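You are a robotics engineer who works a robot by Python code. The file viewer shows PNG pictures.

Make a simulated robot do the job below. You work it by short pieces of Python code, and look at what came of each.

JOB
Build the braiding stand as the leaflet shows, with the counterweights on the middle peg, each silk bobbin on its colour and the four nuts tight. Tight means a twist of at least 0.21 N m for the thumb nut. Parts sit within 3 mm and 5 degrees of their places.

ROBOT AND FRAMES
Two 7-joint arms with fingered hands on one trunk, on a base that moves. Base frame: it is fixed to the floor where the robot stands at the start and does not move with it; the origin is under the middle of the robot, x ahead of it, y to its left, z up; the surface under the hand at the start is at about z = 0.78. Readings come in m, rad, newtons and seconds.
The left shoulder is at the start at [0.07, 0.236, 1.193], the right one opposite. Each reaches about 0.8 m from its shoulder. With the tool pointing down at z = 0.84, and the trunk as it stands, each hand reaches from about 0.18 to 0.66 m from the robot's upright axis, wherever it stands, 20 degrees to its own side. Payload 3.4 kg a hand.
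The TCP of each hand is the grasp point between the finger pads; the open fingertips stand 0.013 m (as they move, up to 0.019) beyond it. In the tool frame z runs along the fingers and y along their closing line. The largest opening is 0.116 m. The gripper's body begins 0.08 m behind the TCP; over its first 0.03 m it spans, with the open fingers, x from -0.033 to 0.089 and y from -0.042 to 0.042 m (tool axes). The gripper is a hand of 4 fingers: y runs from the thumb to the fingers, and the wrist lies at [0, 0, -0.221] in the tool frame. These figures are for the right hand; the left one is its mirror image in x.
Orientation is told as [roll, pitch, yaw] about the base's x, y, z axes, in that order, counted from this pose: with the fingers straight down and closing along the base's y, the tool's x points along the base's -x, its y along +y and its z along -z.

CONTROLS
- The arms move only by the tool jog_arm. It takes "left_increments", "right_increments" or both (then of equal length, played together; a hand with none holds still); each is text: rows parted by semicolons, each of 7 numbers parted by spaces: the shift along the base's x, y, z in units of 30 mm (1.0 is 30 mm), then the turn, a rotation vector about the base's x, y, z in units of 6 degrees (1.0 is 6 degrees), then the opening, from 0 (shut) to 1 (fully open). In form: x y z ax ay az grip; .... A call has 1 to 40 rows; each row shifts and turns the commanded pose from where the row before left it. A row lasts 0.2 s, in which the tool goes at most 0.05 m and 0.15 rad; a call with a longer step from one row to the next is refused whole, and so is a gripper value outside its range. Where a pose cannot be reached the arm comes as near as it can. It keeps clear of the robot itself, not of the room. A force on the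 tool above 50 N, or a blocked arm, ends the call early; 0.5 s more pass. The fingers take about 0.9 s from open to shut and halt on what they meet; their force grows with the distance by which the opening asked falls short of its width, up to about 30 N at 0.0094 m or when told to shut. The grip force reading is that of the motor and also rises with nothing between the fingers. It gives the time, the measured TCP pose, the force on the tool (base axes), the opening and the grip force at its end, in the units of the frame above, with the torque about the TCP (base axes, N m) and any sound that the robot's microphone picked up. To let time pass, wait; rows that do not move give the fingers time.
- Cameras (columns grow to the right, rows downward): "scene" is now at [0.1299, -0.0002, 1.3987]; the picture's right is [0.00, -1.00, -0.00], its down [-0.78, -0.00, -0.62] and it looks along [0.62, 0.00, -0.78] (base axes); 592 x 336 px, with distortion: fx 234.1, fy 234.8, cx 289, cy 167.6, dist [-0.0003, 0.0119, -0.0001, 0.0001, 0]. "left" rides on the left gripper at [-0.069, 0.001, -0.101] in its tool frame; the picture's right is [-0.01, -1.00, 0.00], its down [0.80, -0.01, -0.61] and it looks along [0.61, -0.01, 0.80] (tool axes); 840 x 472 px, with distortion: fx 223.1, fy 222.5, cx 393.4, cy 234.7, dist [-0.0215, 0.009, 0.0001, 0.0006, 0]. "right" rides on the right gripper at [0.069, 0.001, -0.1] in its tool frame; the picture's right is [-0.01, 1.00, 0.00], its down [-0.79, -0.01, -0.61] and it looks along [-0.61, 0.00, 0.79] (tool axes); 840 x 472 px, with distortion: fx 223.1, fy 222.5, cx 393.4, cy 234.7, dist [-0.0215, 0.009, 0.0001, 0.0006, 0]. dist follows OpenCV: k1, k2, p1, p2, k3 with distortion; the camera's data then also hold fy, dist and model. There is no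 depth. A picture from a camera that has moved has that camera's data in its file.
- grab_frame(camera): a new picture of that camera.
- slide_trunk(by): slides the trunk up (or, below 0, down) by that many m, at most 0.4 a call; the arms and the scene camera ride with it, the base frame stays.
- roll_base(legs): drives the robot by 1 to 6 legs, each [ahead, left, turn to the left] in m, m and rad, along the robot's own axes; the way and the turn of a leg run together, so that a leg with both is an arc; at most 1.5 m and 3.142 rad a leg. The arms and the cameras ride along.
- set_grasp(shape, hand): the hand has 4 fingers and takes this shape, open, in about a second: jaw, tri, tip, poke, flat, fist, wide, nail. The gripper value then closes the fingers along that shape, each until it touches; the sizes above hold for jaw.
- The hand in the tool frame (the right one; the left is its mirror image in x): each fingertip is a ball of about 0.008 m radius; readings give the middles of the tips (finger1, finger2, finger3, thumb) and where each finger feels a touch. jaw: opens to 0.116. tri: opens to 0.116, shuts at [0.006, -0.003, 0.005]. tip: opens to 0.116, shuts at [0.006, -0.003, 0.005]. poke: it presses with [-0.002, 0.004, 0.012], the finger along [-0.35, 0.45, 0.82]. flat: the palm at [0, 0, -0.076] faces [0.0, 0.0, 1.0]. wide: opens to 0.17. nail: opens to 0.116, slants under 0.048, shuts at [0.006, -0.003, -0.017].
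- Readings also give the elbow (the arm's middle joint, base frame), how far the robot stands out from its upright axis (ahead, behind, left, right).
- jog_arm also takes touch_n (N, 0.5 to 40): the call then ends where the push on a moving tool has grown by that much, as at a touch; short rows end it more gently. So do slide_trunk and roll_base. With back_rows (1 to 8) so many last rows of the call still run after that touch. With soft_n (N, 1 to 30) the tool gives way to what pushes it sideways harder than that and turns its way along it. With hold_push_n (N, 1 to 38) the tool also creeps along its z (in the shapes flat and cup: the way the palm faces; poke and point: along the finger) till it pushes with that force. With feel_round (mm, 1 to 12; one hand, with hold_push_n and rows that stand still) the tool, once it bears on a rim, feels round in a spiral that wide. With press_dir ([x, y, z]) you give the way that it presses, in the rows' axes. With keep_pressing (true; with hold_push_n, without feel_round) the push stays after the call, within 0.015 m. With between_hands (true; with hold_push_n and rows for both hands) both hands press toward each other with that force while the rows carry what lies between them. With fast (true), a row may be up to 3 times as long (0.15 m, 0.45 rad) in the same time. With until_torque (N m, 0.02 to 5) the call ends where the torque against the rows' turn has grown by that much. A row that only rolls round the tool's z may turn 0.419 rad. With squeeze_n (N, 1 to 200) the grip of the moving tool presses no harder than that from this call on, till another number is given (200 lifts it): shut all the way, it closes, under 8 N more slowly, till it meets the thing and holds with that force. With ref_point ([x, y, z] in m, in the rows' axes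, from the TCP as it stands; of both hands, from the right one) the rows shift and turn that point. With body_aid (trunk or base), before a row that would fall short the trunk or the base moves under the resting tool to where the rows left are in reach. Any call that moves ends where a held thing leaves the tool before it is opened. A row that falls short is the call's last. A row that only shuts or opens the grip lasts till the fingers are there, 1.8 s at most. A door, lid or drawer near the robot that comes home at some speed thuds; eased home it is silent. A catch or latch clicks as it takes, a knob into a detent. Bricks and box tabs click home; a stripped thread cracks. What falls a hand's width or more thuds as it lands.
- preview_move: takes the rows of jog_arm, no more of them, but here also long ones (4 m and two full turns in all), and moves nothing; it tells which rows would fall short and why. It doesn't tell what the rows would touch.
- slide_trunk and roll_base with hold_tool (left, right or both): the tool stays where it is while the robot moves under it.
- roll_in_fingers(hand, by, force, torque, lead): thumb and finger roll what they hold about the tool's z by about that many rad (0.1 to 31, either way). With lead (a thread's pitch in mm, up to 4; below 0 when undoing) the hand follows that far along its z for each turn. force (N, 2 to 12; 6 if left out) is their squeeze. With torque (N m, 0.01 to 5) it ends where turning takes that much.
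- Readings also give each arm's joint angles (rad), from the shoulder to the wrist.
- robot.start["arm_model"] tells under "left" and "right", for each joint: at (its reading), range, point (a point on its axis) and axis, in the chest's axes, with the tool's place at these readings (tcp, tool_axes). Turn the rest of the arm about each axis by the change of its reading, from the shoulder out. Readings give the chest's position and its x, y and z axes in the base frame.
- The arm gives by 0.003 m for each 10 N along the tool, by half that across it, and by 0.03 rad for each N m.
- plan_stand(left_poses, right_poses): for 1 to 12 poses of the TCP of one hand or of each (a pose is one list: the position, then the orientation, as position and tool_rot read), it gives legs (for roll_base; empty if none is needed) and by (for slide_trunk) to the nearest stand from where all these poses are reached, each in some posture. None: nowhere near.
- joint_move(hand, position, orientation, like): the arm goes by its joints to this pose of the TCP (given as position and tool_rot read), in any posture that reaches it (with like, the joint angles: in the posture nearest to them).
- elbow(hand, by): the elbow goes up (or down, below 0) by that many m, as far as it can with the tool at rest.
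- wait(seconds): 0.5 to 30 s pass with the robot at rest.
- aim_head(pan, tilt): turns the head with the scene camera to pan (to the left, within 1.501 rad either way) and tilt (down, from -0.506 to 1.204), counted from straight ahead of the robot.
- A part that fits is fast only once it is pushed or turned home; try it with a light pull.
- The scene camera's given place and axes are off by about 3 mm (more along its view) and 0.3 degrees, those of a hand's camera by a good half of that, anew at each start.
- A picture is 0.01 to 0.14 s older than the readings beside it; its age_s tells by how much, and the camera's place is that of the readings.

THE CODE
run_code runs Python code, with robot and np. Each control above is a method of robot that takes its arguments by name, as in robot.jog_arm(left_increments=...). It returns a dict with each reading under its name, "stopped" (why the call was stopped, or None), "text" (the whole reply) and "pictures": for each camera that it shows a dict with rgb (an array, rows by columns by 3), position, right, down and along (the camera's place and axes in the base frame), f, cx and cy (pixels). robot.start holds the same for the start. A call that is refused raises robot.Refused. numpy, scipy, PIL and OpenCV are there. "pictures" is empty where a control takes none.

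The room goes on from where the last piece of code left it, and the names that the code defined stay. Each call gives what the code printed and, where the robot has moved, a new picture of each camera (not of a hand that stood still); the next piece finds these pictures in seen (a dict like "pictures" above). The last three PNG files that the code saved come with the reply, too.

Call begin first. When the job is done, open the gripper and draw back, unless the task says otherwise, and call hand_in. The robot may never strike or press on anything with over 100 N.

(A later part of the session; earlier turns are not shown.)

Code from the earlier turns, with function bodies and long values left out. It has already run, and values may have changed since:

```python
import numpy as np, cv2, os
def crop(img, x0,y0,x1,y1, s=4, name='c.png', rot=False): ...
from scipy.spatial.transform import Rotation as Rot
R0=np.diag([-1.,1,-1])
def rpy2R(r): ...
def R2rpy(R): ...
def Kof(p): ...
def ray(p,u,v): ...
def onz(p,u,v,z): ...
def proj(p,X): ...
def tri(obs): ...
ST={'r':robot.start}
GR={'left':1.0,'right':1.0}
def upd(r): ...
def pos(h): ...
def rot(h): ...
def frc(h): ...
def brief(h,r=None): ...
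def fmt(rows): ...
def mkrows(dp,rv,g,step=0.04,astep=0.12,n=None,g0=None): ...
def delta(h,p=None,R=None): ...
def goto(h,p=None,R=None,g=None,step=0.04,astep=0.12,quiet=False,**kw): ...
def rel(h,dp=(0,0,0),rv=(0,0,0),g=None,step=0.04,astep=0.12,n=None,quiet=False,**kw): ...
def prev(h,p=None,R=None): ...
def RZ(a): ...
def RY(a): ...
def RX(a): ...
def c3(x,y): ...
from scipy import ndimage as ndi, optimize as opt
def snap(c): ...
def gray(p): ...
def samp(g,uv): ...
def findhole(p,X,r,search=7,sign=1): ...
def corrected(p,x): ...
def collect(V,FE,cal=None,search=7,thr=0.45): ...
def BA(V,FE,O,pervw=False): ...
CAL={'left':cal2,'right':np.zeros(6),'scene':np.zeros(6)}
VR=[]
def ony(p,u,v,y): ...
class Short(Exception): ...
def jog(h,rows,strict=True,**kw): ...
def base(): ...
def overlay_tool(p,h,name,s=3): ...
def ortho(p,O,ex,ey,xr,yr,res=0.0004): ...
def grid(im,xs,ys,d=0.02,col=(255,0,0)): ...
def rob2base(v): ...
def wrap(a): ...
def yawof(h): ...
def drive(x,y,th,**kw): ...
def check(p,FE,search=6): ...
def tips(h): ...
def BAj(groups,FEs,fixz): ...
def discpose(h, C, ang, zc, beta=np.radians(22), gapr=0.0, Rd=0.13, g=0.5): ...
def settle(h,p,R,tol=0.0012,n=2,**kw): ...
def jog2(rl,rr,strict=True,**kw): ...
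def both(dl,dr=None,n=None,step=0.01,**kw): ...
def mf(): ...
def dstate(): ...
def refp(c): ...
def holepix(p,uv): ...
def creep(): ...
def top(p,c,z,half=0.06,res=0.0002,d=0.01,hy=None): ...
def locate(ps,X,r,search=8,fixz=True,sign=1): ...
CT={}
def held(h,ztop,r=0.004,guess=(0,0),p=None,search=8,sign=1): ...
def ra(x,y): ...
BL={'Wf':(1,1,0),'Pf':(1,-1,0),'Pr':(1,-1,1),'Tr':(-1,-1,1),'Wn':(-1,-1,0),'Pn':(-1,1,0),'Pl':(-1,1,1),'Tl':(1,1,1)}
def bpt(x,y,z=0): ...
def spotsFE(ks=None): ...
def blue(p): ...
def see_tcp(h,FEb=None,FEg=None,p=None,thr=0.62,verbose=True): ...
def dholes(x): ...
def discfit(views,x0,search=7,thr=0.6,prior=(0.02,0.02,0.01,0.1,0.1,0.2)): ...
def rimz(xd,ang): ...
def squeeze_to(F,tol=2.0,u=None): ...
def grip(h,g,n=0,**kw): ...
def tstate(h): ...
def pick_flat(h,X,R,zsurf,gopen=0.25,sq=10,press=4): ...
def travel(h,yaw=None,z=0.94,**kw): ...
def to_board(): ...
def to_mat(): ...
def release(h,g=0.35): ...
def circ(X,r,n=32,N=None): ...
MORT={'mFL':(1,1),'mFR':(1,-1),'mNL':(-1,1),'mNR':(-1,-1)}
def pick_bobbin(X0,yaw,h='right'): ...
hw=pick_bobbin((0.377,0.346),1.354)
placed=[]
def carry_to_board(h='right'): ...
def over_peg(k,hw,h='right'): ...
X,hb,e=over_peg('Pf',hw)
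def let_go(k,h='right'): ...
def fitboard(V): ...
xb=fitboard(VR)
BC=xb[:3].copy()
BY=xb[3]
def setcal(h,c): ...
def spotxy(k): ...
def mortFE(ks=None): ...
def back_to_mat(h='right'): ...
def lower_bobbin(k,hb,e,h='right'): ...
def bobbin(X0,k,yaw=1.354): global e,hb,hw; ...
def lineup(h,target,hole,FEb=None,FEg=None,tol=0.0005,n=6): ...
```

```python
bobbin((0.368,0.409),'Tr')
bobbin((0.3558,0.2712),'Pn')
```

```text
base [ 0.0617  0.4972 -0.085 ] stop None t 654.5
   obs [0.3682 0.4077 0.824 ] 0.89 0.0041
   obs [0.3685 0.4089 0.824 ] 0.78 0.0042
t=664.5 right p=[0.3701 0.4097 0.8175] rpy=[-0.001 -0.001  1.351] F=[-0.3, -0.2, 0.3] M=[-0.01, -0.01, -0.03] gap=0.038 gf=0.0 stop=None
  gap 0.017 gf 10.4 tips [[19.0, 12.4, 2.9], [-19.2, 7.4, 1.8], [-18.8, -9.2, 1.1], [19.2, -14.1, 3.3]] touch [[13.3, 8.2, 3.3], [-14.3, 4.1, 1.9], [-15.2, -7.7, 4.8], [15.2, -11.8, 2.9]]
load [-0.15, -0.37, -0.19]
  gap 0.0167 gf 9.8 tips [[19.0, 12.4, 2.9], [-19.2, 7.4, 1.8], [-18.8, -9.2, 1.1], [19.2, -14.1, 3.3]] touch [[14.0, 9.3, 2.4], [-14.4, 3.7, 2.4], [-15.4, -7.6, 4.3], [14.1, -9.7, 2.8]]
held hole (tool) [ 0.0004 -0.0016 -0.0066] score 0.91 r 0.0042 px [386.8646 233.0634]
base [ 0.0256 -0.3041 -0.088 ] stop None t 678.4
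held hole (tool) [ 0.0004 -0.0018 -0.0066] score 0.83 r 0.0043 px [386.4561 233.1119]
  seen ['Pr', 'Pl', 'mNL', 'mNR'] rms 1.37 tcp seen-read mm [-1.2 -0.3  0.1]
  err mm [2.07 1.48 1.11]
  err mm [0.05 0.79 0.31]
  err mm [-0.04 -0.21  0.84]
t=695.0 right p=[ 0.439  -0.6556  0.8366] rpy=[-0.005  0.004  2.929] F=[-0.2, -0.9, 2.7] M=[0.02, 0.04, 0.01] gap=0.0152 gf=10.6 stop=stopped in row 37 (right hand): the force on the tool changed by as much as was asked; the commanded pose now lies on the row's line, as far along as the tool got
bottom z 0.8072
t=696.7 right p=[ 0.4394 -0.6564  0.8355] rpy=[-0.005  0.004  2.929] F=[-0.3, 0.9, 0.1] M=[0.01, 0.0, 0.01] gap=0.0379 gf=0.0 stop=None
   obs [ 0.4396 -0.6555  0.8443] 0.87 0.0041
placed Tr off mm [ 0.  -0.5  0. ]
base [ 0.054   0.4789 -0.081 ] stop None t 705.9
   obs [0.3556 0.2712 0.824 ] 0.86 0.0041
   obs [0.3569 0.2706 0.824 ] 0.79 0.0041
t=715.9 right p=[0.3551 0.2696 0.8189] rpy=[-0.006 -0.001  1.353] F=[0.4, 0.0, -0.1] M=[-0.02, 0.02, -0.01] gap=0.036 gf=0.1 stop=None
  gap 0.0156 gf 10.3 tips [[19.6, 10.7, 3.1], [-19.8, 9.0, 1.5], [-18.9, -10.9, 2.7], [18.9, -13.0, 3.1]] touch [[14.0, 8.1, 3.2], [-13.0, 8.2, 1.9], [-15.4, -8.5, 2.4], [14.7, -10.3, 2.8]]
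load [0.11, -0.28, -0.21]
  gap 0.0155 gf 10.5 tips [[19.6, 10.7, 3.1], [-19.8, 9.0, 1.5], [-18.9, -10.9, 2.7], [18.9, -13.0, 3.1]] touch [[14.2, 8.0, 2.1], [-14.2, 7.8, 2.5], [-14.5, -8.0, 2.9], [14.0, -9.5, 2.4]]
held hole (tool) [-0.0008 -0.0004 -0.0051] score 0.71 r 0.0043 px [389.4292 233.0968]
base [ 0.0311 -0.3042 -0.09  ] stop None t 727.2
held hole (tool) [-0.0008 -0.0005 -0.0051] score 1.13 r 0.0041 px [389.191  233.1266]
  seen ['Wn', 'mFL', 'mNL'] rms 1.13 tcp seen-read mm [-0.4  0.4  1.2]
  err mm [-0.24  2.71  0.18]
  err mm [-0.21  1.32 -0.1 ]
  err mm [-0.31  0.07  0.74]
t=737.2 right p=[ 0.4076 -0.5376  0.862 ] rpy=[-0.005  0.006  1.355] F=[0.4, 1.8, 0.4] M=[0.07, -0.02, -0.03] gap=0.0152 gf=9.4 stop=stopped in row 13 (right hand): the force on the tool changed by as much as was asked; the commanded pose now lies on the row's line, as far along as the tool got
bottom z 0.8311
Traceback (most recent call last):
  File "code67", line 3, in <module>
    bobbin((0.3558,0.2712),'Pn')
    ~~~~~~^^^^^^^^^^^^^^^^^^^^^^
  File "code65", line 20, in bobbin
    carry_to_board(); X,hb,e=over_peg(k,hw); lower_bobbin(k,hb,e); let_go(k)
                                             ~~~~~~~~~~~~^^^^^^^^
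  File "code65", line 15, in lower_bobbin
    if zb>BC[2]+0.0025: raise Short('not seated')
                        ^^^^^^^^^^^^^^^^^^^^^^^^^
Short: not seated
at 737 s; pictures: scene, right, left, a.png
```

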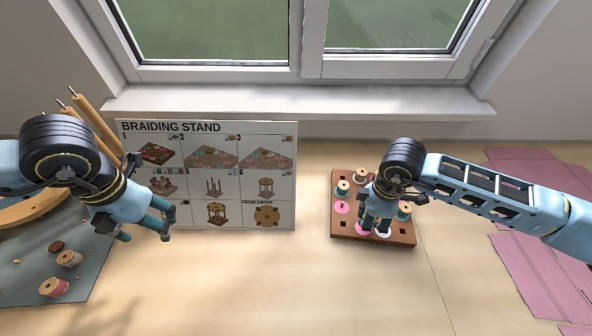

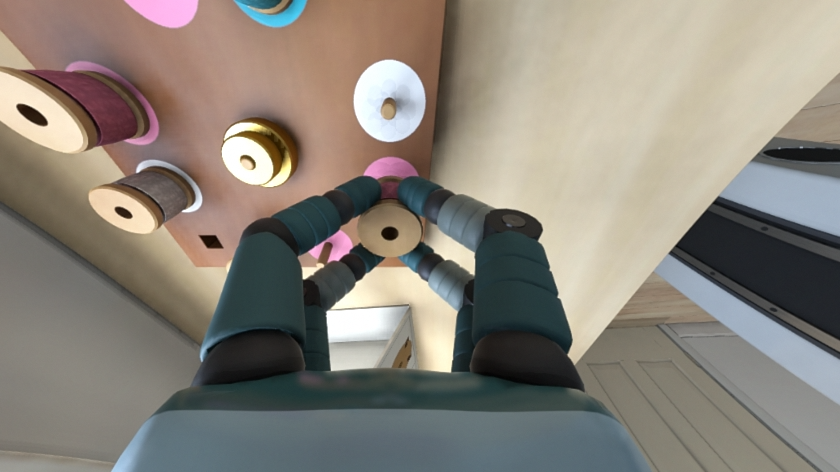

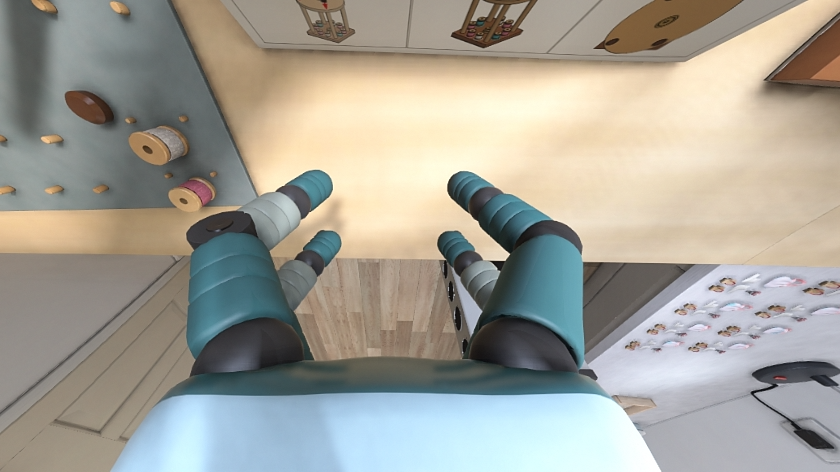

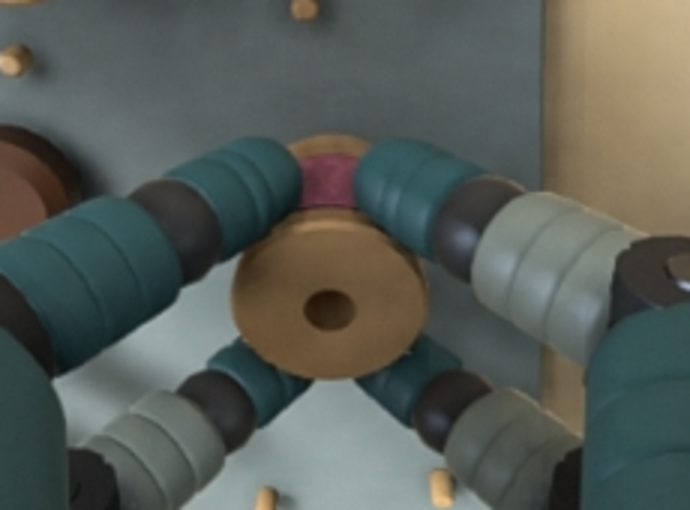

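```python
def ease_down(h,zbot_fn,ztarget,tries=5,touch=3,tol=0.0025):
    for i in range(tries):
        zb=zbot_fn()
        if zb<ztarget+tol: return True
        r=upd(robot.wait(seconds=0.5)); f=np.array(r[h+'_mean force']); print('  zb',round(zb,4),'F',f)
        d=np.clip(f[:2]*0.0004,-0.001,0.001)
        rel(h,[d[0],d[1],0],quiet=True)
        rel(h,[0,0,-(zb-ztarget)-0.006],step=0.001,touch_n=touch)
    return zbot_fn()<ztarget+tol
def lower_bobbin(k,hb,e,h='right',first=True):
    if first: r=rel(h,[0.5*e[0],0.5*e[1],-0.040],step=0.001,touch_n=3)
    zf=lambda:(pos(h)+rot(h)@hb)[2]
    ok=ease_down(h,zf,BC[2],tries=2); print('bottom z',round(zf(),4))
    if not ok: raise Short('not seated')
lower_bobbin('Pn',hb,e,first=False); let_go('Pn');
```

```text
zb 0.8311 F [0.49 1.39 0.23]
t=740.8 right p=[ 0.4077 -0.5369  0.8544] rpy=[0.001 0.    1.356] F=[1.0, 2.6, -1.9] M=[0.05, -0.05, -0.02] gap=0.0149 gf=9.6 stop=stopped in row 11 (right hand): the force on the tool changed by as much as was asked; the commanded pose now lies on the row's line, as far along as the tool got
  zb 0.8235 F [ 1.68  2.93 -1.83]
t=746.6 right p=[ 0.4072 -0.5356  0.8368] rpy=[0.002 0.004 1.354] F=[-0.2, 2.1, 2.0] M=[-0.01, -0.04, 0.0] gap=0.0149 gf=9.5 stop=stopped in row 21 (right hand): the force on the tool changed by as much as was asked; the commanded pose now lies on the row's line, as far along as the tool got
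bottom z 0.8059
t=748.2 right p=[ 0.4071 -0.536   0.8367] rpy=[0.004 0.004 1.354] F=[-0.2, -0.1, -0.7] M=[0.02, -0.01, -0.04] gap=0.0386 gf=0.0 stop=None
   obs [ 0.4093 -0.5376  0.8443] 0.98 0.0041
placed Pn off mm [ 1.1 -0.2  0. ]
at 750 s; pictures: scene, right
```

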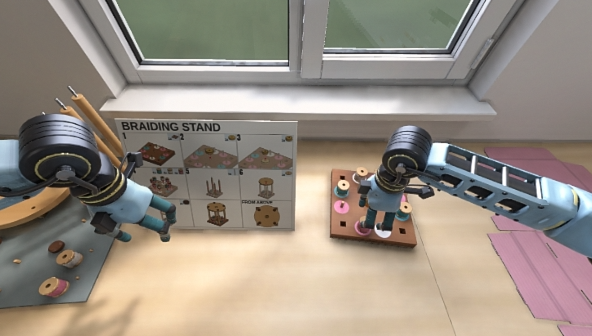

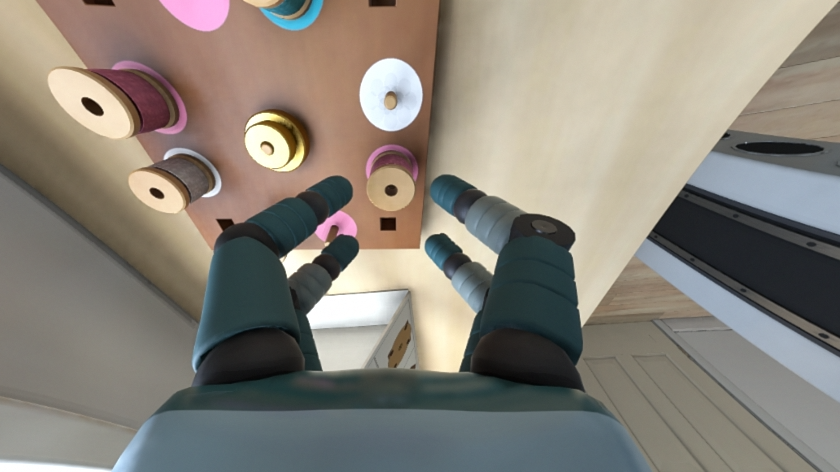

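```python
def see_tcp(h,FEb=None,FEg=None,p=None,thr=0.62,verbose=True):
    p=p or snap(h); q=corrected(p,CAL[h]); q.pop('g',None); obs=[]
    for FE_,qq in((FEb,blue(q)),(FEg,dict(q))):
        for k,(X,r) in (FE_ or {}).items():
            f=findhole(qq,X,r,4)
            if f and f[1]>(thr if r>0 else 0.75) and 0.87<f[2]<1.13 and np.linalg.norm(f[0]-proj(q,X)[0])<4.5: obs.append((k,X,f[0],f[1]))
    while obs:
        Xs=np.array([o[1] for o in obs]);U=np.array([o[2] for o in obs])
        sg=np.array([0.2 if (o[0] in BL or o[0] in MORT) else 0.6 for o in obs])[:,None]
        def res(x): return np.r_[((proj(corrected(q,x),Xs)-U)/sg).ravel(),x[:3]/0.001,x[3:]/0.002]
        s=opt.least_squares(res,np.zeros(6),loss='soft_l1',x_scale=0.001); rr=np.linalg.norm(res(s.x)[:2*len(obs)].reshape(-1,2),axis=1)
        if rr.max()<4: break
        obs.pop(int(rr.argmax()))
    if not obs: print('no features'); return pos(h),rot(h)
    q2=corrected(q,s.x)
    A=np.stack([q2['right'],q2['down'],q2['along']],1); At=np.stack([CT[h]['right'],CT[h]['down'],CT[h]['along']],1)
    R=A@At.T; t=q2['position']-R@CT[h]['position']
    if verbose: print('  seen',[o[0] for o in obs],'max res',np.round(rr.max(),1),'tcp seen-read mm',np.round((t-pos(h))*1000,1))
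    return t,R
_mortFE=mortFE
def mortFE(ks=None): return {**_mortFE(ks),**{'b'+k:(bpt(*spotxy(k),0.036),0.0041) for k in placed}}
bobbin((0.395,0.201),'Wn')
bobbin((0.3327,0.2034),'Pl')
```

```text
base [ 0.0572  0.5036 -0.085 ] stop None t 757.8
   obs [0.3962 0.2004 0.824 ] 0.87 0.0041
   obs [0.3939 0.2002 0.824 ] 0.8 0.0042
t=765.2 right p=[0.3938 0.2009 0.816 ] rpy=[ 0.    -0.007  1.359] F=[-0.4, 0.2, 0.9] M=[-0.02, -0.03, 0.01] gap=0.0369 gf=0.0 stop=None
  gap 0.0189 gf 10.3 tips [[18.3, 13.4, 2.8], [-18.5, 9.4, 2.2], [-19.2, -11.0, 3.7], [18.5, -13.7, 3.0]] touch [[15.0, 8.1, 2.7], [-13.9, 7.1, 2.2], [-13.2, -10.3, 2.8], [15.0, -10.5, 3.1]]
load [0.15, -0.23, -0.53]
  gap 0.0189 gf 9.8 tips [[18.3, 13.4, 2.8], [-18.5, 9.4, 2.2], [-19.2, -11.0, 3.7], [18.5, -13.7, 3.0]] touch [[14.5, 8.8, 3.1], [-13.6, 7.0, 2.2], [-13.8, -10.4, 3.6], [15.0, -11.4, 3.0]]
held hole (tool) [ 0.0013 -0.0008 -0.0077] score 0.77 r 0.0043 px [388.3436 232.9024]
base [ 0.0345 -0.2918 -0.078 ] stop None t 777.9
held hole (tool) [ 0.0013 -0.0011 -0.0077] score 1.11 r 0.0041 px [387.8252 232.8951]
  seen ['mFR', 'mNR', 'bPf', 'bWf', 'bTr', 'bPn'] max res 2.4 tcp seen-read mm [ 0.1 -0.8  0.5]
  err mm [ 0.1   1.15 -0.57]
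  err mm [-0.84  0.05 -0.38]
  err mm [-0.82  0.16 -0.4 ]
  err mm [ 0.34 -0.01  0.19]
t=793.8 right p=[ 0.3969 -0.5864  0.8355] rpy=[-0.005  0.003  1.347] F=[0.9, -0.3, 1.5] M=[-0.01, -0.01, 0.01] gap=0.0195 gf=10.2 stop=stopped in row 37 (right hand): the force on the tool changed by as much as was asked; the commanded pose now lies on the row's line, as far along as the tool got
bottom z 0.8072
t=795.1 right p=[ 0.3965 -0.5863  0.8353] rpy=[-0.005  0.003  1.347] F=[-0.3, -1.0, 0.3] M=[0.0, -0.01, 0.0] gap=0.038 gf=0.0 stop=None
   obs [ 0.397  -0.5882  0.8443] 1.04 0.004
placed Wn off mm [ 0.1 -0.1  0. ]
base [ 0.0673  0.501  -0.095 ] stop None t 804.0
   obs [0.332  0.2035 0.824 ] 0.9 0.004
   obs [0.3324 0.2033 0.824 ] 0.84 0.0042
t=811.2 right p=[0.3325 0.2034 0.8175] rpy=[-0.001 -0.001  1.356] F=[-0.2, -0.2, -0.6] M=[-0.01, -0.04, 0.02] gap=0.0369 gf=0.0 stop=None
  gap 0.0149 gf 10.0 tips [[19.0, 11.1, 3.3], [-19.7, 9.4, 3.4], [-19.4, -12.4, 3.0], [19.3, -12.0, 3.3]] touch [[14.1, 7.8, 3.4], [-14.0, 7.2, 2.9], [-14.3, -9.1, 3.3], [14.3, -10.1, 2.4]]
load [0.21, -0.05, -0.31]
  gap 0.0149 gf 10.1 tips [[19.0, 11.1, 3.3], [-19.7, 9.4, 3.4], [-19.4, -12.4, 3.0], [19.3, -12.0, 3.3]] touch [[13.5, 8.2, 2.9], [-14.1, 7.2, 3.4], [-13.8, -9.7, 2.6], [14.1, -10.3, 2.9]]
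held hole (tool) [-0.0002 -0.0007 -0.0065] score 0.73 r 0.0043 px [388.6987 233.8202]
['right hand out of reach, approached as far as the arm can: row 5 (row 5: joint 4 at its end (1 is at the shoulder); short by 0.018 m and 0.0 rad)']
t=817.7 right p=[0.3337 0.2024 0.9127] rpy=[-0.003 -0.001  1.356] F=[0.1, 0.0, -0.4] M=[0.0, 0.0, -0.01] gap=0.015 gf=10.2 stop=None
Traceback (most recent call last):
  File "code65", line 20, in bobbin
    carry_to_board(); X,hb,e=over_peg(k,hw); lower_bobbin(k,hb,e); let_go(k)
    ~~~~~~~~~~~~~~^^
  File "code63", line 5, in carry_to_board
    p=pos(h); goto(h,[p[0],p[1],0.93],step=0.02,quiet=True); travel(h); to_board()
              ~~~~^^^^^^^^^^^^^^^^^^^^^^^^^^^^^^^^^^^^^^^^^
  File "code3", line 34, in goto
    r=jog(h,mkrows(dp,rv,g,step,astep),**kw)
  File "code21", line 11, in jog
    if strict: brief(h); raise Short(bad[0])
                         ^^^^^^^^^^^^^^^^^^^
Short: right hand out of reach, approached as far as the arm can: row 5 (row 5: joint 4 at its end (1 is at the shoulder); short by 0.018 m and 0.0 rad)
at 818 s; pictures: scene, right, left, a.png
```

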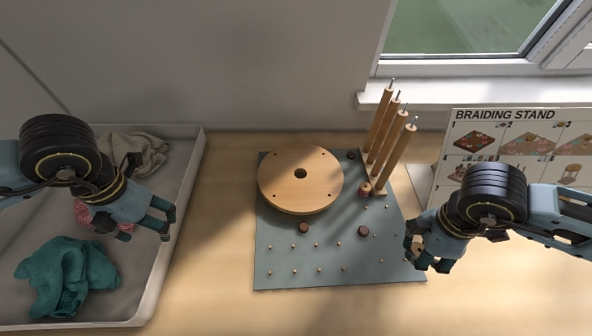

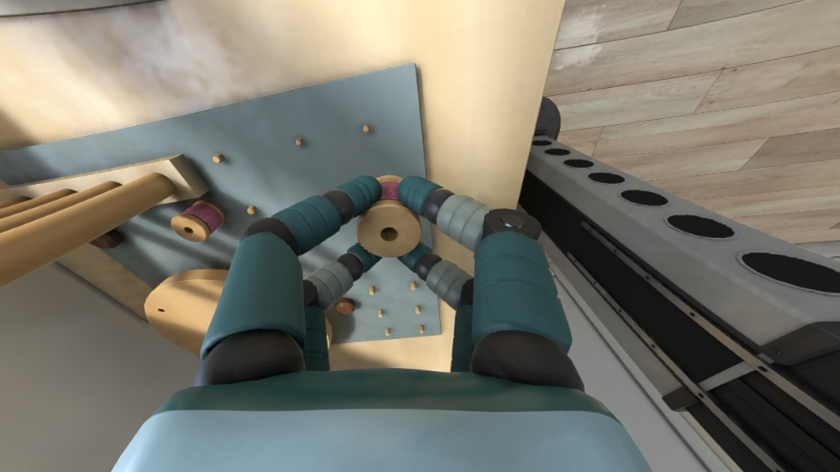

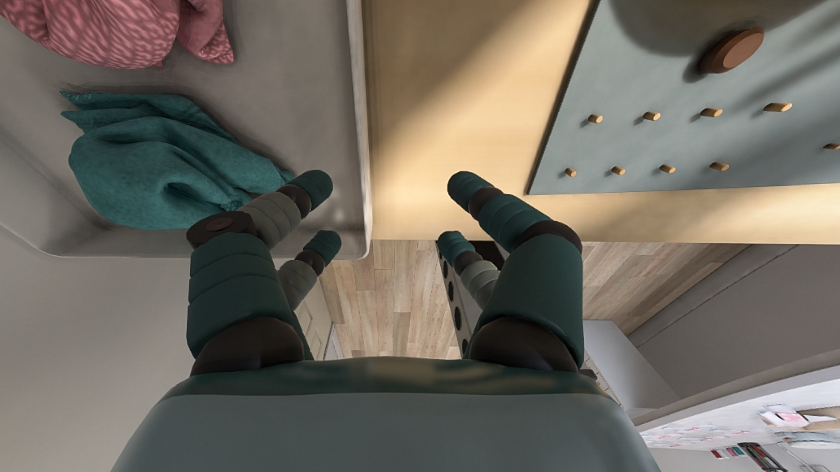

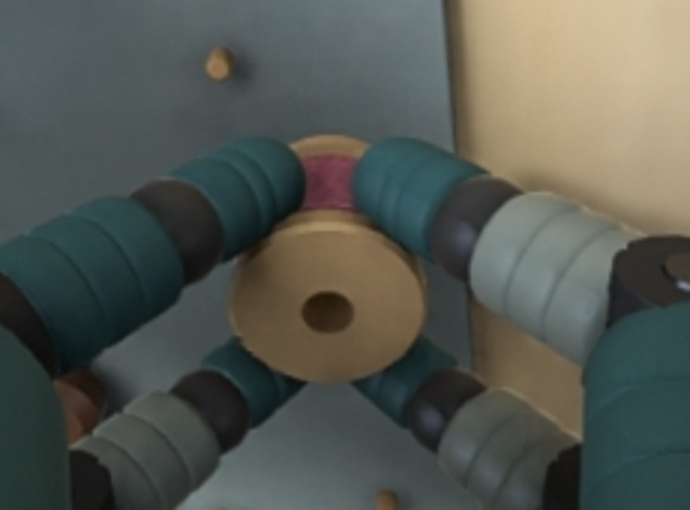

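```python
travel('right'); to_board(); X,hb,e=over_peg('Pl',hw); lower_bobbin('Pl',hb,e); let_go('Pl');
```

```text
base [ 0.0303 -0.2832 -0.095 ] stop None t 823.1
held hole (tool) [-0.0002 -0.0008 -0.0065] score 0.84 r 0.0043 px [388.5658 233.8593]
  seen ['Pr', 'mNR', 'bTl', 'bTr'] max res 2.4 tcp seen-read mm [-0.2 -1.   0.3]
  err mm [ 0.22 -0.47  1.54]
  err mm [0.29 0.02 1.73]
t=837.5 right p=[ 0.4755 -0.4953  0.8361] rpy=[-0.003 -0.001  2.927] F=[-0.3, 2.1, 1.3] M=[0.0, -0.03, 0.01] gap=0.0152 gf=10.1 stop=stopped in row 36 (right hand): the force on the tool changed by as much as was asked; the commanded pose now lies on the row's line, as far along as the tool got
bottom z 0.8066
t=838.8 right p=[ 0.4754 -0.4957  0.8359] rpy=[-0.003 -0.001  2.925] F=[0.6, 0.1, -0.1] M=[-0.01, -0.01, 0.02] gap=0.0383 gf=0.0 stop=None
   obs [ 0.476  -0.4953  0.8443] 0.85 0.0042
placed Pl off mm [ 1.  -0.7  0. ]
at 841 s; pictures: scene, right, left
```

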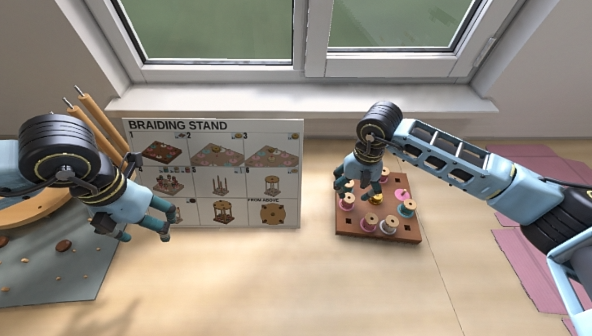

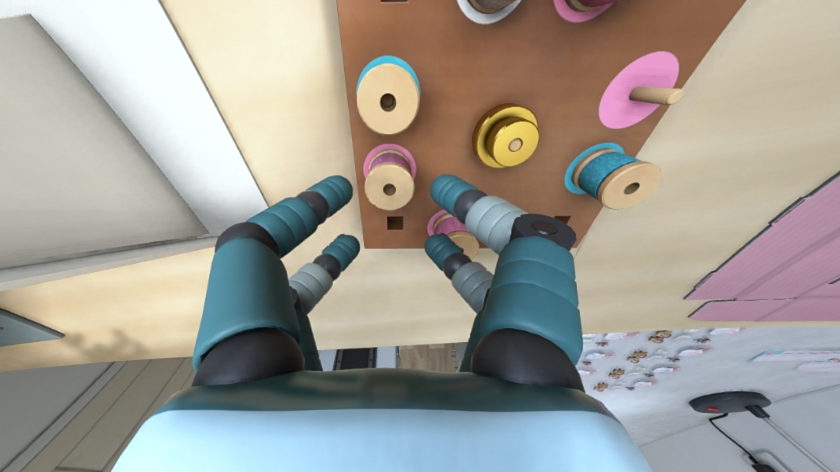

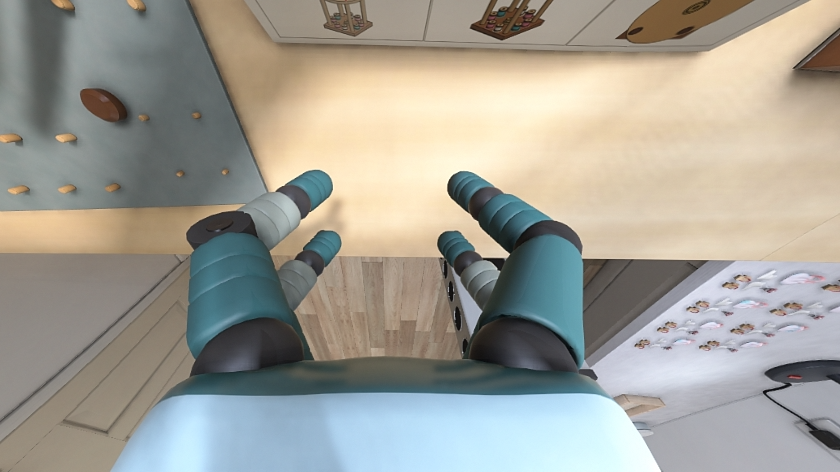

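```python
p=pos('right'); goto('right',[p[0],p[1],0.93],step=0.02,quiet=True); travel('right'); drive(0.06,0.55,-0.09)
goto('right',[0.45,0.31,0.94],RZ(3.8)@R0,g=0.6)
Rp=RX(-np.radians(20))@RZ(1.5*np.pi-0.05)@R0
goto('right',[0.50,0.30,0.92],Rp)
goto('right',[0.5575,0.262,0.90],Rp,step=0.015); upd(robot.wait(seconds=0.5))
X=locate([snap('right')],[0.5575,0.2207,0.824],0.004); print(ST['r']['right_elbow'],ST['r']['right_joint angles'])
```

```text
base [ 0.0534  0.5559 -0.075 ] stop None t 848.6
t=850.7 right p=[0.4504 0.3102 0.9409] rpy=[-0.003 -0.005 -2.486] F=[-0.2, 0.5, 0.6] M=[-0.02, -0.01, 0.0] gap=0.0695 gf=0.0 stop=None
t=852.8 right p=[0.4996 0.3004 0.9191] rpy=[ 0.017 -0.344 -1.619] F=[-0.3, 0.1, 0.6] M=[-0.01, -0.02, 0.01] gap=0.0695 gf=0.1 stop=None
t=854.4 right p=[0.5585 0.2628 0.9013] rpy=[ 0.021 -0.346 -1.623] F=[0.7, -0.3, 0.1] M=[-0.01, -0.01, -0.03] gap=0.0695 gf=0.1 stop=None
   obs [0.5586 0.221  0.824 ] 1.02 0.0037
[0.3164, 0.15, 1.142] [1.349, 0.681, -1.513, 1.515, -1.993, 1.714, -2.335]
at 855 s; pictures: scene, right, left
```

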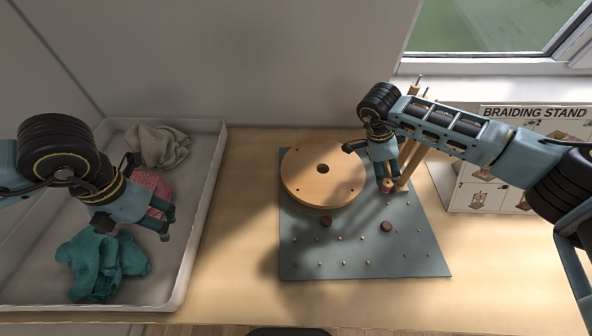

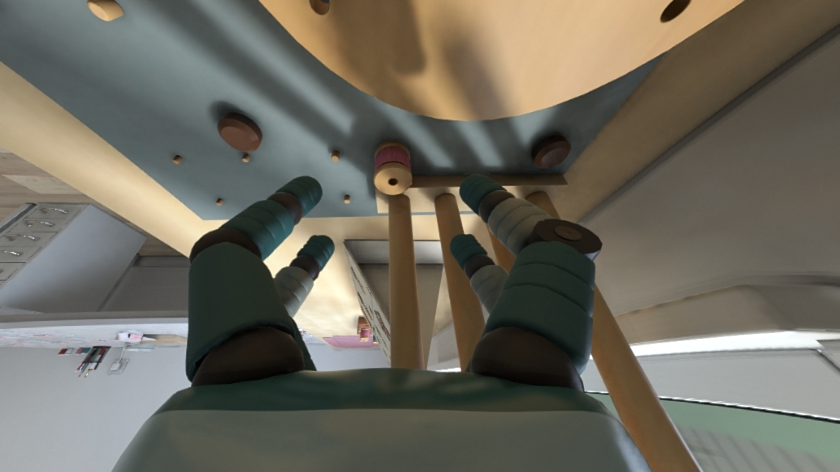

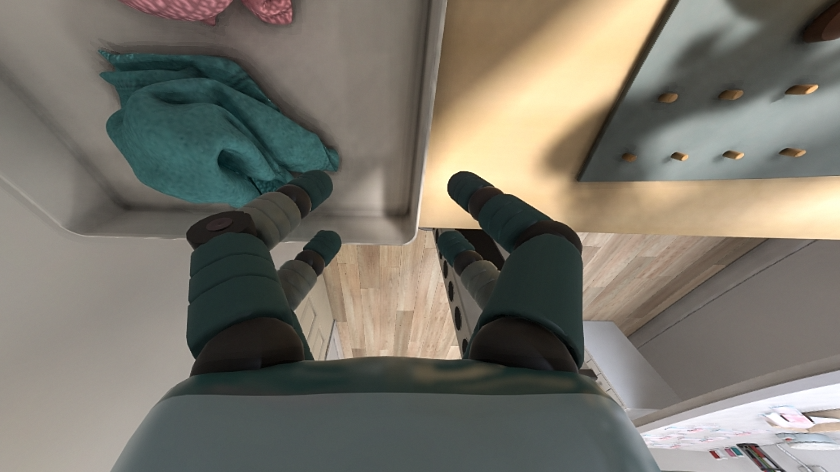

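```python
p_=np.array([0.558,0.2208,0.8105])-0.004*Rp[:,2]
goto('right',p_+[0,0.006,0.035],Rp,g=0.36,step=0.008,touch_n=3); settle('right',p_+[0,0.002,0.030],Rp)
goto('right',p_,Rp,step=0.002,touch_n=3)
if ST['r']['stopped']: raise Short('touch')
settle('right',p_,Rp); zg=pos('right')[2]
jog('right',mkrows([0,0,0],[0,0,0],0.05,n=5,g0=GR['right'])+[[0,0,0,0,0,0,0]]*4,squeeze_n=9); tstate('right')
rel('right',[0,0.004,0.022],step=0.004); tstate('right')
p=snap('right'); crop(p['rgb'],280,130,510,300,4,'a.png')
rel('right',[-0.03,0.03,0.02],step=0.008)
goto('right',[0.455,0.325,zg+0.03],step=0.012)
rel('right',[0,0,-0.04],step=0.001,touch_n=2.5); print(zg); tstate('right')
p=snap('right'); crop(p['rgb'],280,130,510,300,4,'b.png')
```

```text
t=858.0 right p=[0.5564 0.2273 0.8484] rpy=[ 0.019 -0.352 -1.631] F=[0.2, -0.1, -0.5] M=[-0.02, 0.02, 0.03] gap=0.0411 gf=0.0 stop=None
t=859.2 right p=[0.5574 0.2228 0.8463] rpy=[ 0.017 -0.352 -1.622] F=[0.3, -0.1, 0.1] M=[0.02, 0.0, 0.01] gap=0.0411 gf=0.0 stop=None
t=863.1 right p=[0.5572 0.2227 0.8132] rpy=[ 0.017 -0.352 -1.627] F=[0.0, -0.1, 0.6] M=[-0.01, 0.0, 0.0] gap=0.0411 gf=0.0 stop=None
t=864.4 right p=[0.5588 0.2234 0.8143] rpy=[ 0.023 -0.346 -1.622] F=[-1.1, 0.2, 0.1] M=[-0.01, -0.01, 0.0] gap=0.0411 gf=0.0 stop=None
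  gap 0.0194 gf 5.5 tips [[18.9, 12.9, 3.2], [-18.9, 13.3, 2.7], [-18.0, -13.4, 2.7], [20.0, -15.2, 3.1]] touch [[14.5, 9.4, 3.9], [-14.5, 9.6, 2.4], [-15.0, -9.7, 1.7], [14.5, -11.0, 3.9]]
t=869.3 right p=[0.5584 0.2281 0.8354] rpy=[ 0.023 -0.346 -1.622] F=[-0.5, 0.7, 0.0] M=[0.0, 0.02, 0.01] gap=0.0196 gf=6.1 stop=None
  gap 0.0196 gf 6.1 tips [[18.9, 12.9, 3.2], [-18.9, 13.3, 2.7], [-18.0, -13.4, 2.7], [20.0, -15.2, 3.1]] touch [[14.0, 8.5, 4.4], [-13.5, 8.7, 2.0], [-13.7, -10.1, 1.6], [15.0, -10.3, 4.0]]
t=871.2 right p=[0.5291 0.2591 0.8565] rpy=[ 0.025 -0.346 -1.622] F=[-0.5, -0.7, 0.0] M=[0.0, 0.02, -0.01] gap=0.0196 gf=7.4 stop=None
t=873.6 right p=[0.4551 0.3238 0.8429] rpy=[ 0.025 -0.346 -1.622] F=[-0.2, 0.3, 0.2] M=[0.05, 0.01, 0.0] gap=0.0189 gf=8.0 stop=None
t=880.4 right p=[0.4554 0.3237 0.8152] rpy=[ 0.026 -0.344 -1.622] F=[0.4, -0.1, 1.5] M=[0.01, 0.0, 0.0] gap=0.0183 gf=9.1 stop=stopped in row 32 (right hand): the force on the tool changed by as much as was asked; the commanded pose now lies on the row's line, as far along as the tool got
0.8143
  gap 0.0183 gf 9.1 tips [[18.9, 12.9, 3.2], [-19.1, 11.9, 2.5], [-19.3, -13.0, 3.1], [19.2, -15.0, 2.8]] touch [[15.4, 9.0, 3.3], [-15.0, 7.8, 2.1], [-15.0, -8.4, 1.4], [14.4, -9.3, 4.0]]
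at 880 s; pictures: scene, right, a.png, b.png
```

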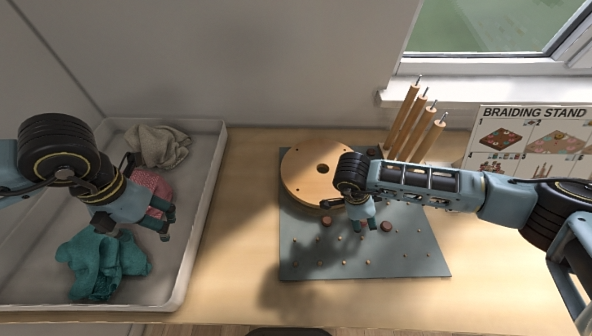

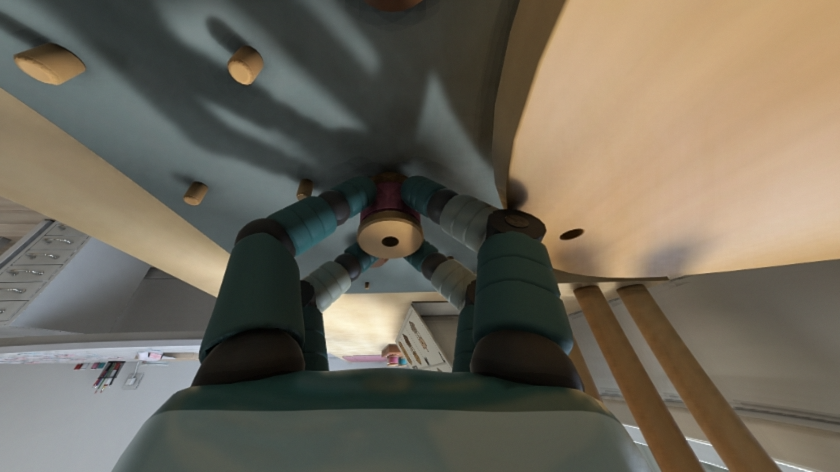

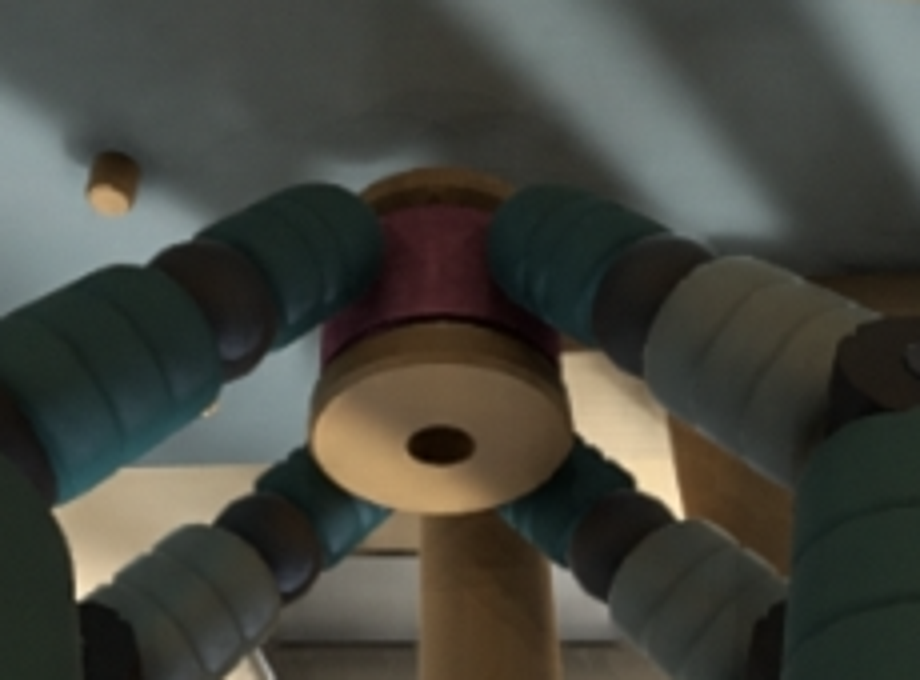

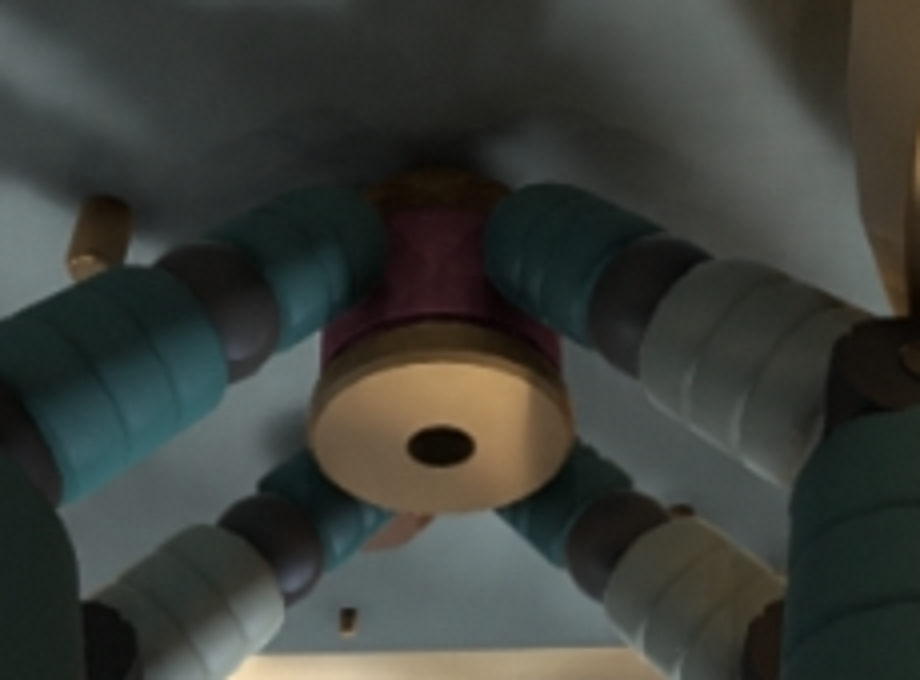

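```python
jog('right',mkrows([0,0,0.002],[0,0,0],0.28,n=3,g0=0.1)+[[0,0,0,0,0,0,0.28]]*3,strict=False); brief('right')
rel('right',[0,0.002,0.05],step=0.005); goto('right',[0.45,0.32,0.92],RZ(3.6)@R0,quiet=True); goto('right',[0.45,0.32,0.92],RZ(2.2)@R0,quiet=True)
hw=pick_bobbin((0.455,0.3225),1.354)
p=snap('right'); crop(p['rgb'],280,130,510,300,3,'a.png')
carry_to_board(); X,hb,e=over_peg('Pr',hw); lower_bobbin('Pr',hb,e); let_go('Pr');
goto('right',[0.47,-0.58,0.95],RY(-0.5)@RZ(np.pi)@R0,g=1.0); p=snap('right'); crop(p['rgb'],240,40,600,340,3,'b.png')
```

```text
t=882.7 right p=[0.4552 0.3232 0.8175] rpy=[ 0.028 -0.344 -1.624] F=[-3.4, -1.9, 1.5] M=[0.08, -0.19, -0.02] gap=0.0334 gf=0.0 stop=None
t=885.3 right p=[0.4547 0.3269 0.8658] rpy=[ 0.023 -0.346 -1.62 ] F=[0.8, -0.1, -0.2] M=[0.0, -0.01, 0.02] gap=0.0333 gf=0.0 stop=None
   obs [0.4529 0.3196 0.824 ] 0.83 0.0041
   obs [0.4511 0.3192 0.824 ] 0.72 0.0043
t=899.1 right p=[0.4516 0.3189 0.8167] rpy=[0.001 0.    1.353] F=[-0.9, 0.8, 0.1] M=[0.05, 0.01, 0.03] gap=0.036 gf=0.0 stop=None
  gap 0.0174 gf 10.3 tips [[18.7, 10.1, 2.9], [-19.1, 10.2, 1.8], [-19.1, -12.6, 3.0], [19.1, -13.4, 1.7]] touch [[13.3, 7.4, 3.2], [-14.5, 8.1, 1.4], [-13.5, -9.1, 3.3], [13.9, -10.5, 2.1]]
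load [-0.19, 0.13, -0.48]
  gap 0.0174 gf 9.6 tips [[18.7, 10.1, 2.9], [-19.1, 10.2, 1.8], [-19.1, -12.6, 3.0], [19.1, -13.4, 1.7]] touch [[14.2, 7.7, 2.1], [-13.3, 8.2, 1.8], [-13.9, -9.3, 3.1], [14.4, -9.8, 1.6]]
held hole (tool) [ 0.     -0.0007 -0.007 ] score 0.81 r 0.0043 px [388.608  234.1104]
base [ 0.0353 -0.3213 -0.077 ] stop None t 911.8
held hole (tool) [ 0.     -0.0008 -0.007 ] score 0.88 r 0.0043 px [388.4604 234.0721]
  seen ['mFR', 'bPf', 'bTl', 'bTr', 'bPl'] max res 2.5 tcp seen-read mm [-1.2 -0.8  0.8]
  err mm [-0.49  0.98 -1.78]
  err mm [-0.48  1.01 -1.83]
  err mm [-0.68 -0.07 -2.21]
  err mm [ 0.33 -0.17 -1.52]
t=928.2 right p=[ 0.4901 -0.6661  0.8364] rpy=[-0.003 -0.001  2.922] F=[0.9, -0.4, -0.5] M=[0.01, 0.03, -0.01] gap=0.0176 gf=9.6 stop=stopped in row 38 (right hand): the force on the tool changed by as much as was asked; the commanded pose now lies on the row's line, as far along as the tool got
bottom z 0.8074
t=929.5 right p=[ 0.4901 -0.6668  0.8356] rpy=[-0.003 -0.001  2.922] F=[-0.2, 1.2, 0.1] M=[0.01, -0.02, -0.04] gap=0.0399 gf=0.1 stop=None
   obs [ 0.4902 -0.6655  0.8443] 0.85 0.0042
placed Pr off mm [-0.2  0.7  0. ]
t=933.1 right p=[ 0.4714 -0.5797  0.9505] rpy=[ 0.008  0.5   -3.136] F=[-0.3, 0.2, 0.3] M=[0.03, -0.03, -0.01] gap=0.1156 gf=0.0 stop=None
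at 933 s; pictures: scene, right, left, a.png, b.png
```

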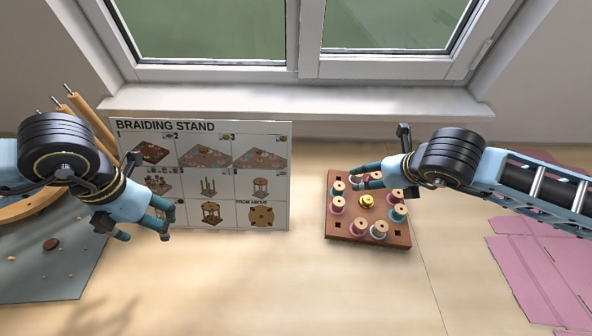

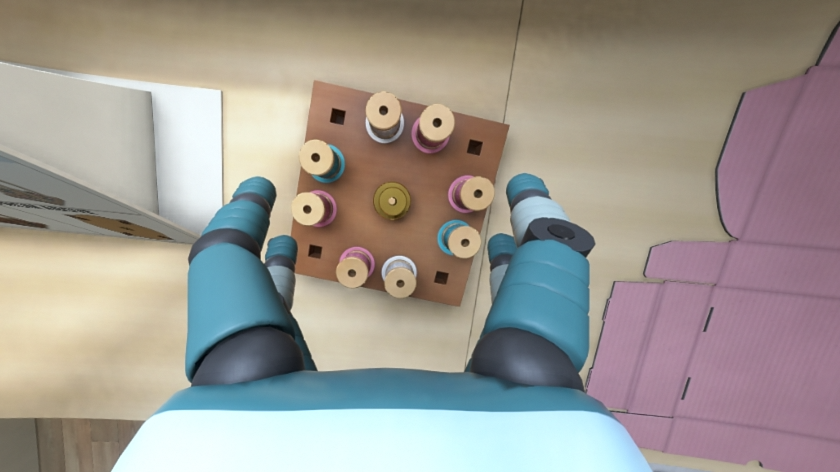

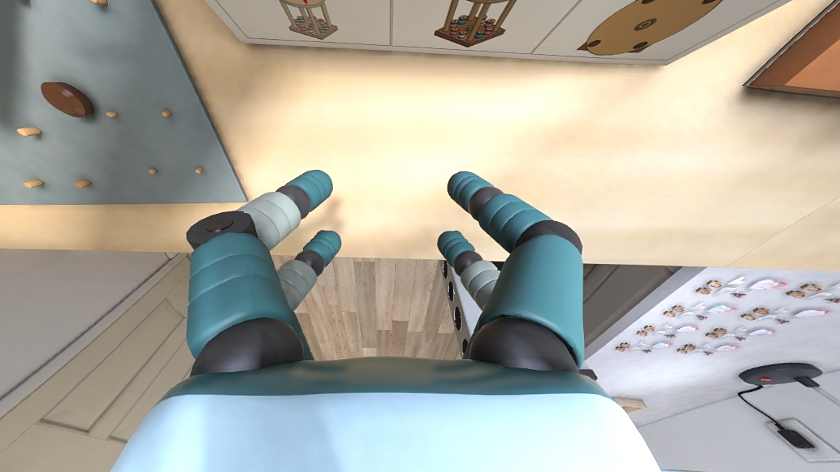

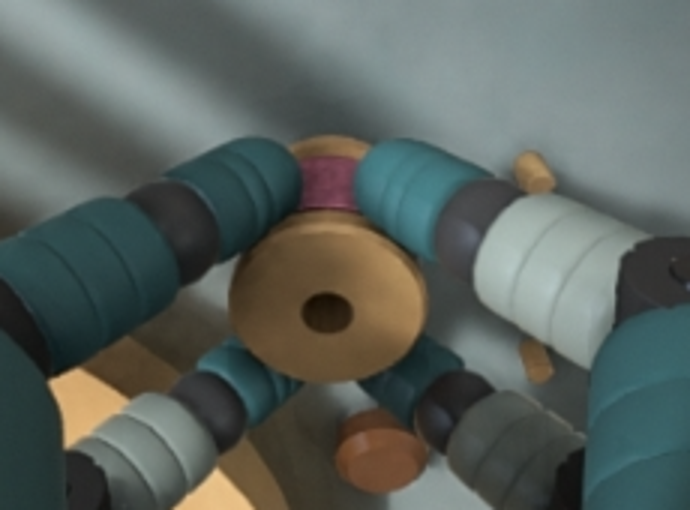

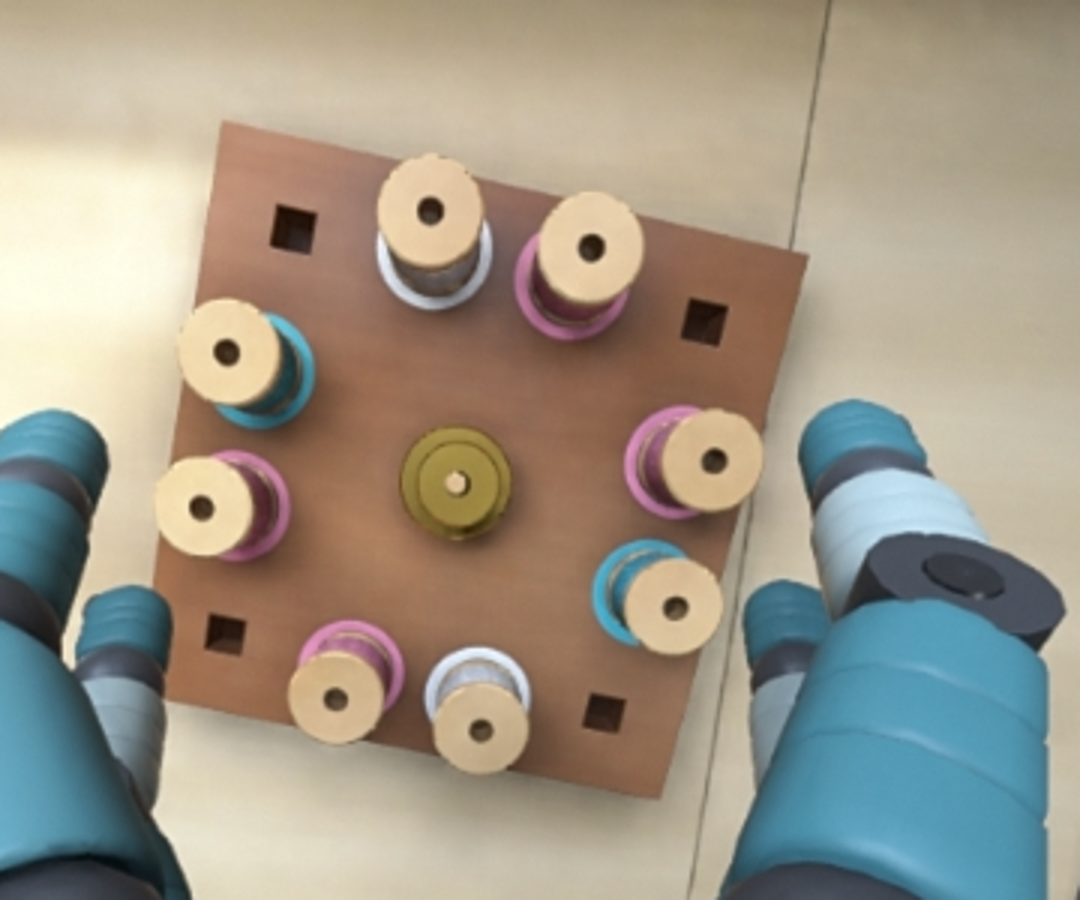

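```python
goto('right',[0.42,-0.58,0.95],RZ(np.pi-0.09)@R0,quiet=True); travel('right'); drive(-0.06,0.42,-0.09)
def RH(psi): return RZ(psi)@RY(-np.pi/2)@RZ(np.pi)@R0
LEG=[np.array([0.5615,0.1745]),np.array([0.6114,0.1722]),np.array([0.6613,0.170]),np.array([0.7112,0.1675])]
goto('right',[0.40,0.18,0.96],RZ(-0.048)@RY(-0.7)@RZ(np.pi)@R0); print(ST['r']['right_elbow'],ST['r']['right_joint angles'])
prev('right',[0.47,0.179,0.92],RH(-0.048));
```

```text
base [-0.07    0.4173 -0.078 ] stop None t 939.9
t=941.7 right p=[0.4007 0.1788 0.9587] rpy=[0.003 0.692 3.095] F=[0.5, -0.2, -0.6] M=[0.0, 0.01, -0.05] gap=0.1156 gf=0.1 stop=None
[0.0863, -0.0666, 1.1135] [0.92, 1.117, -1.119, 2.335, -2.494, 1.349, -0.414]
right hand would fall short: row 3, 4, 5, 6, 7, 8 (row 3: joint 5 at its end (1 is at the shoulder); short by 0.01 m and 0.105 rad; another posture of the arm reaches the last pose; with body_aid the robot looks for a place from which the rows are in reach)
right fingertips at the last pose, as now bent (base frame): [[0.473, 0.112, 0.939], [0.473, 0.112, 0.901], [0.479, 0.244, 0.901], [0.478, 0.245, 0.939]]
at 942 s; pictures: scene, right, left
```

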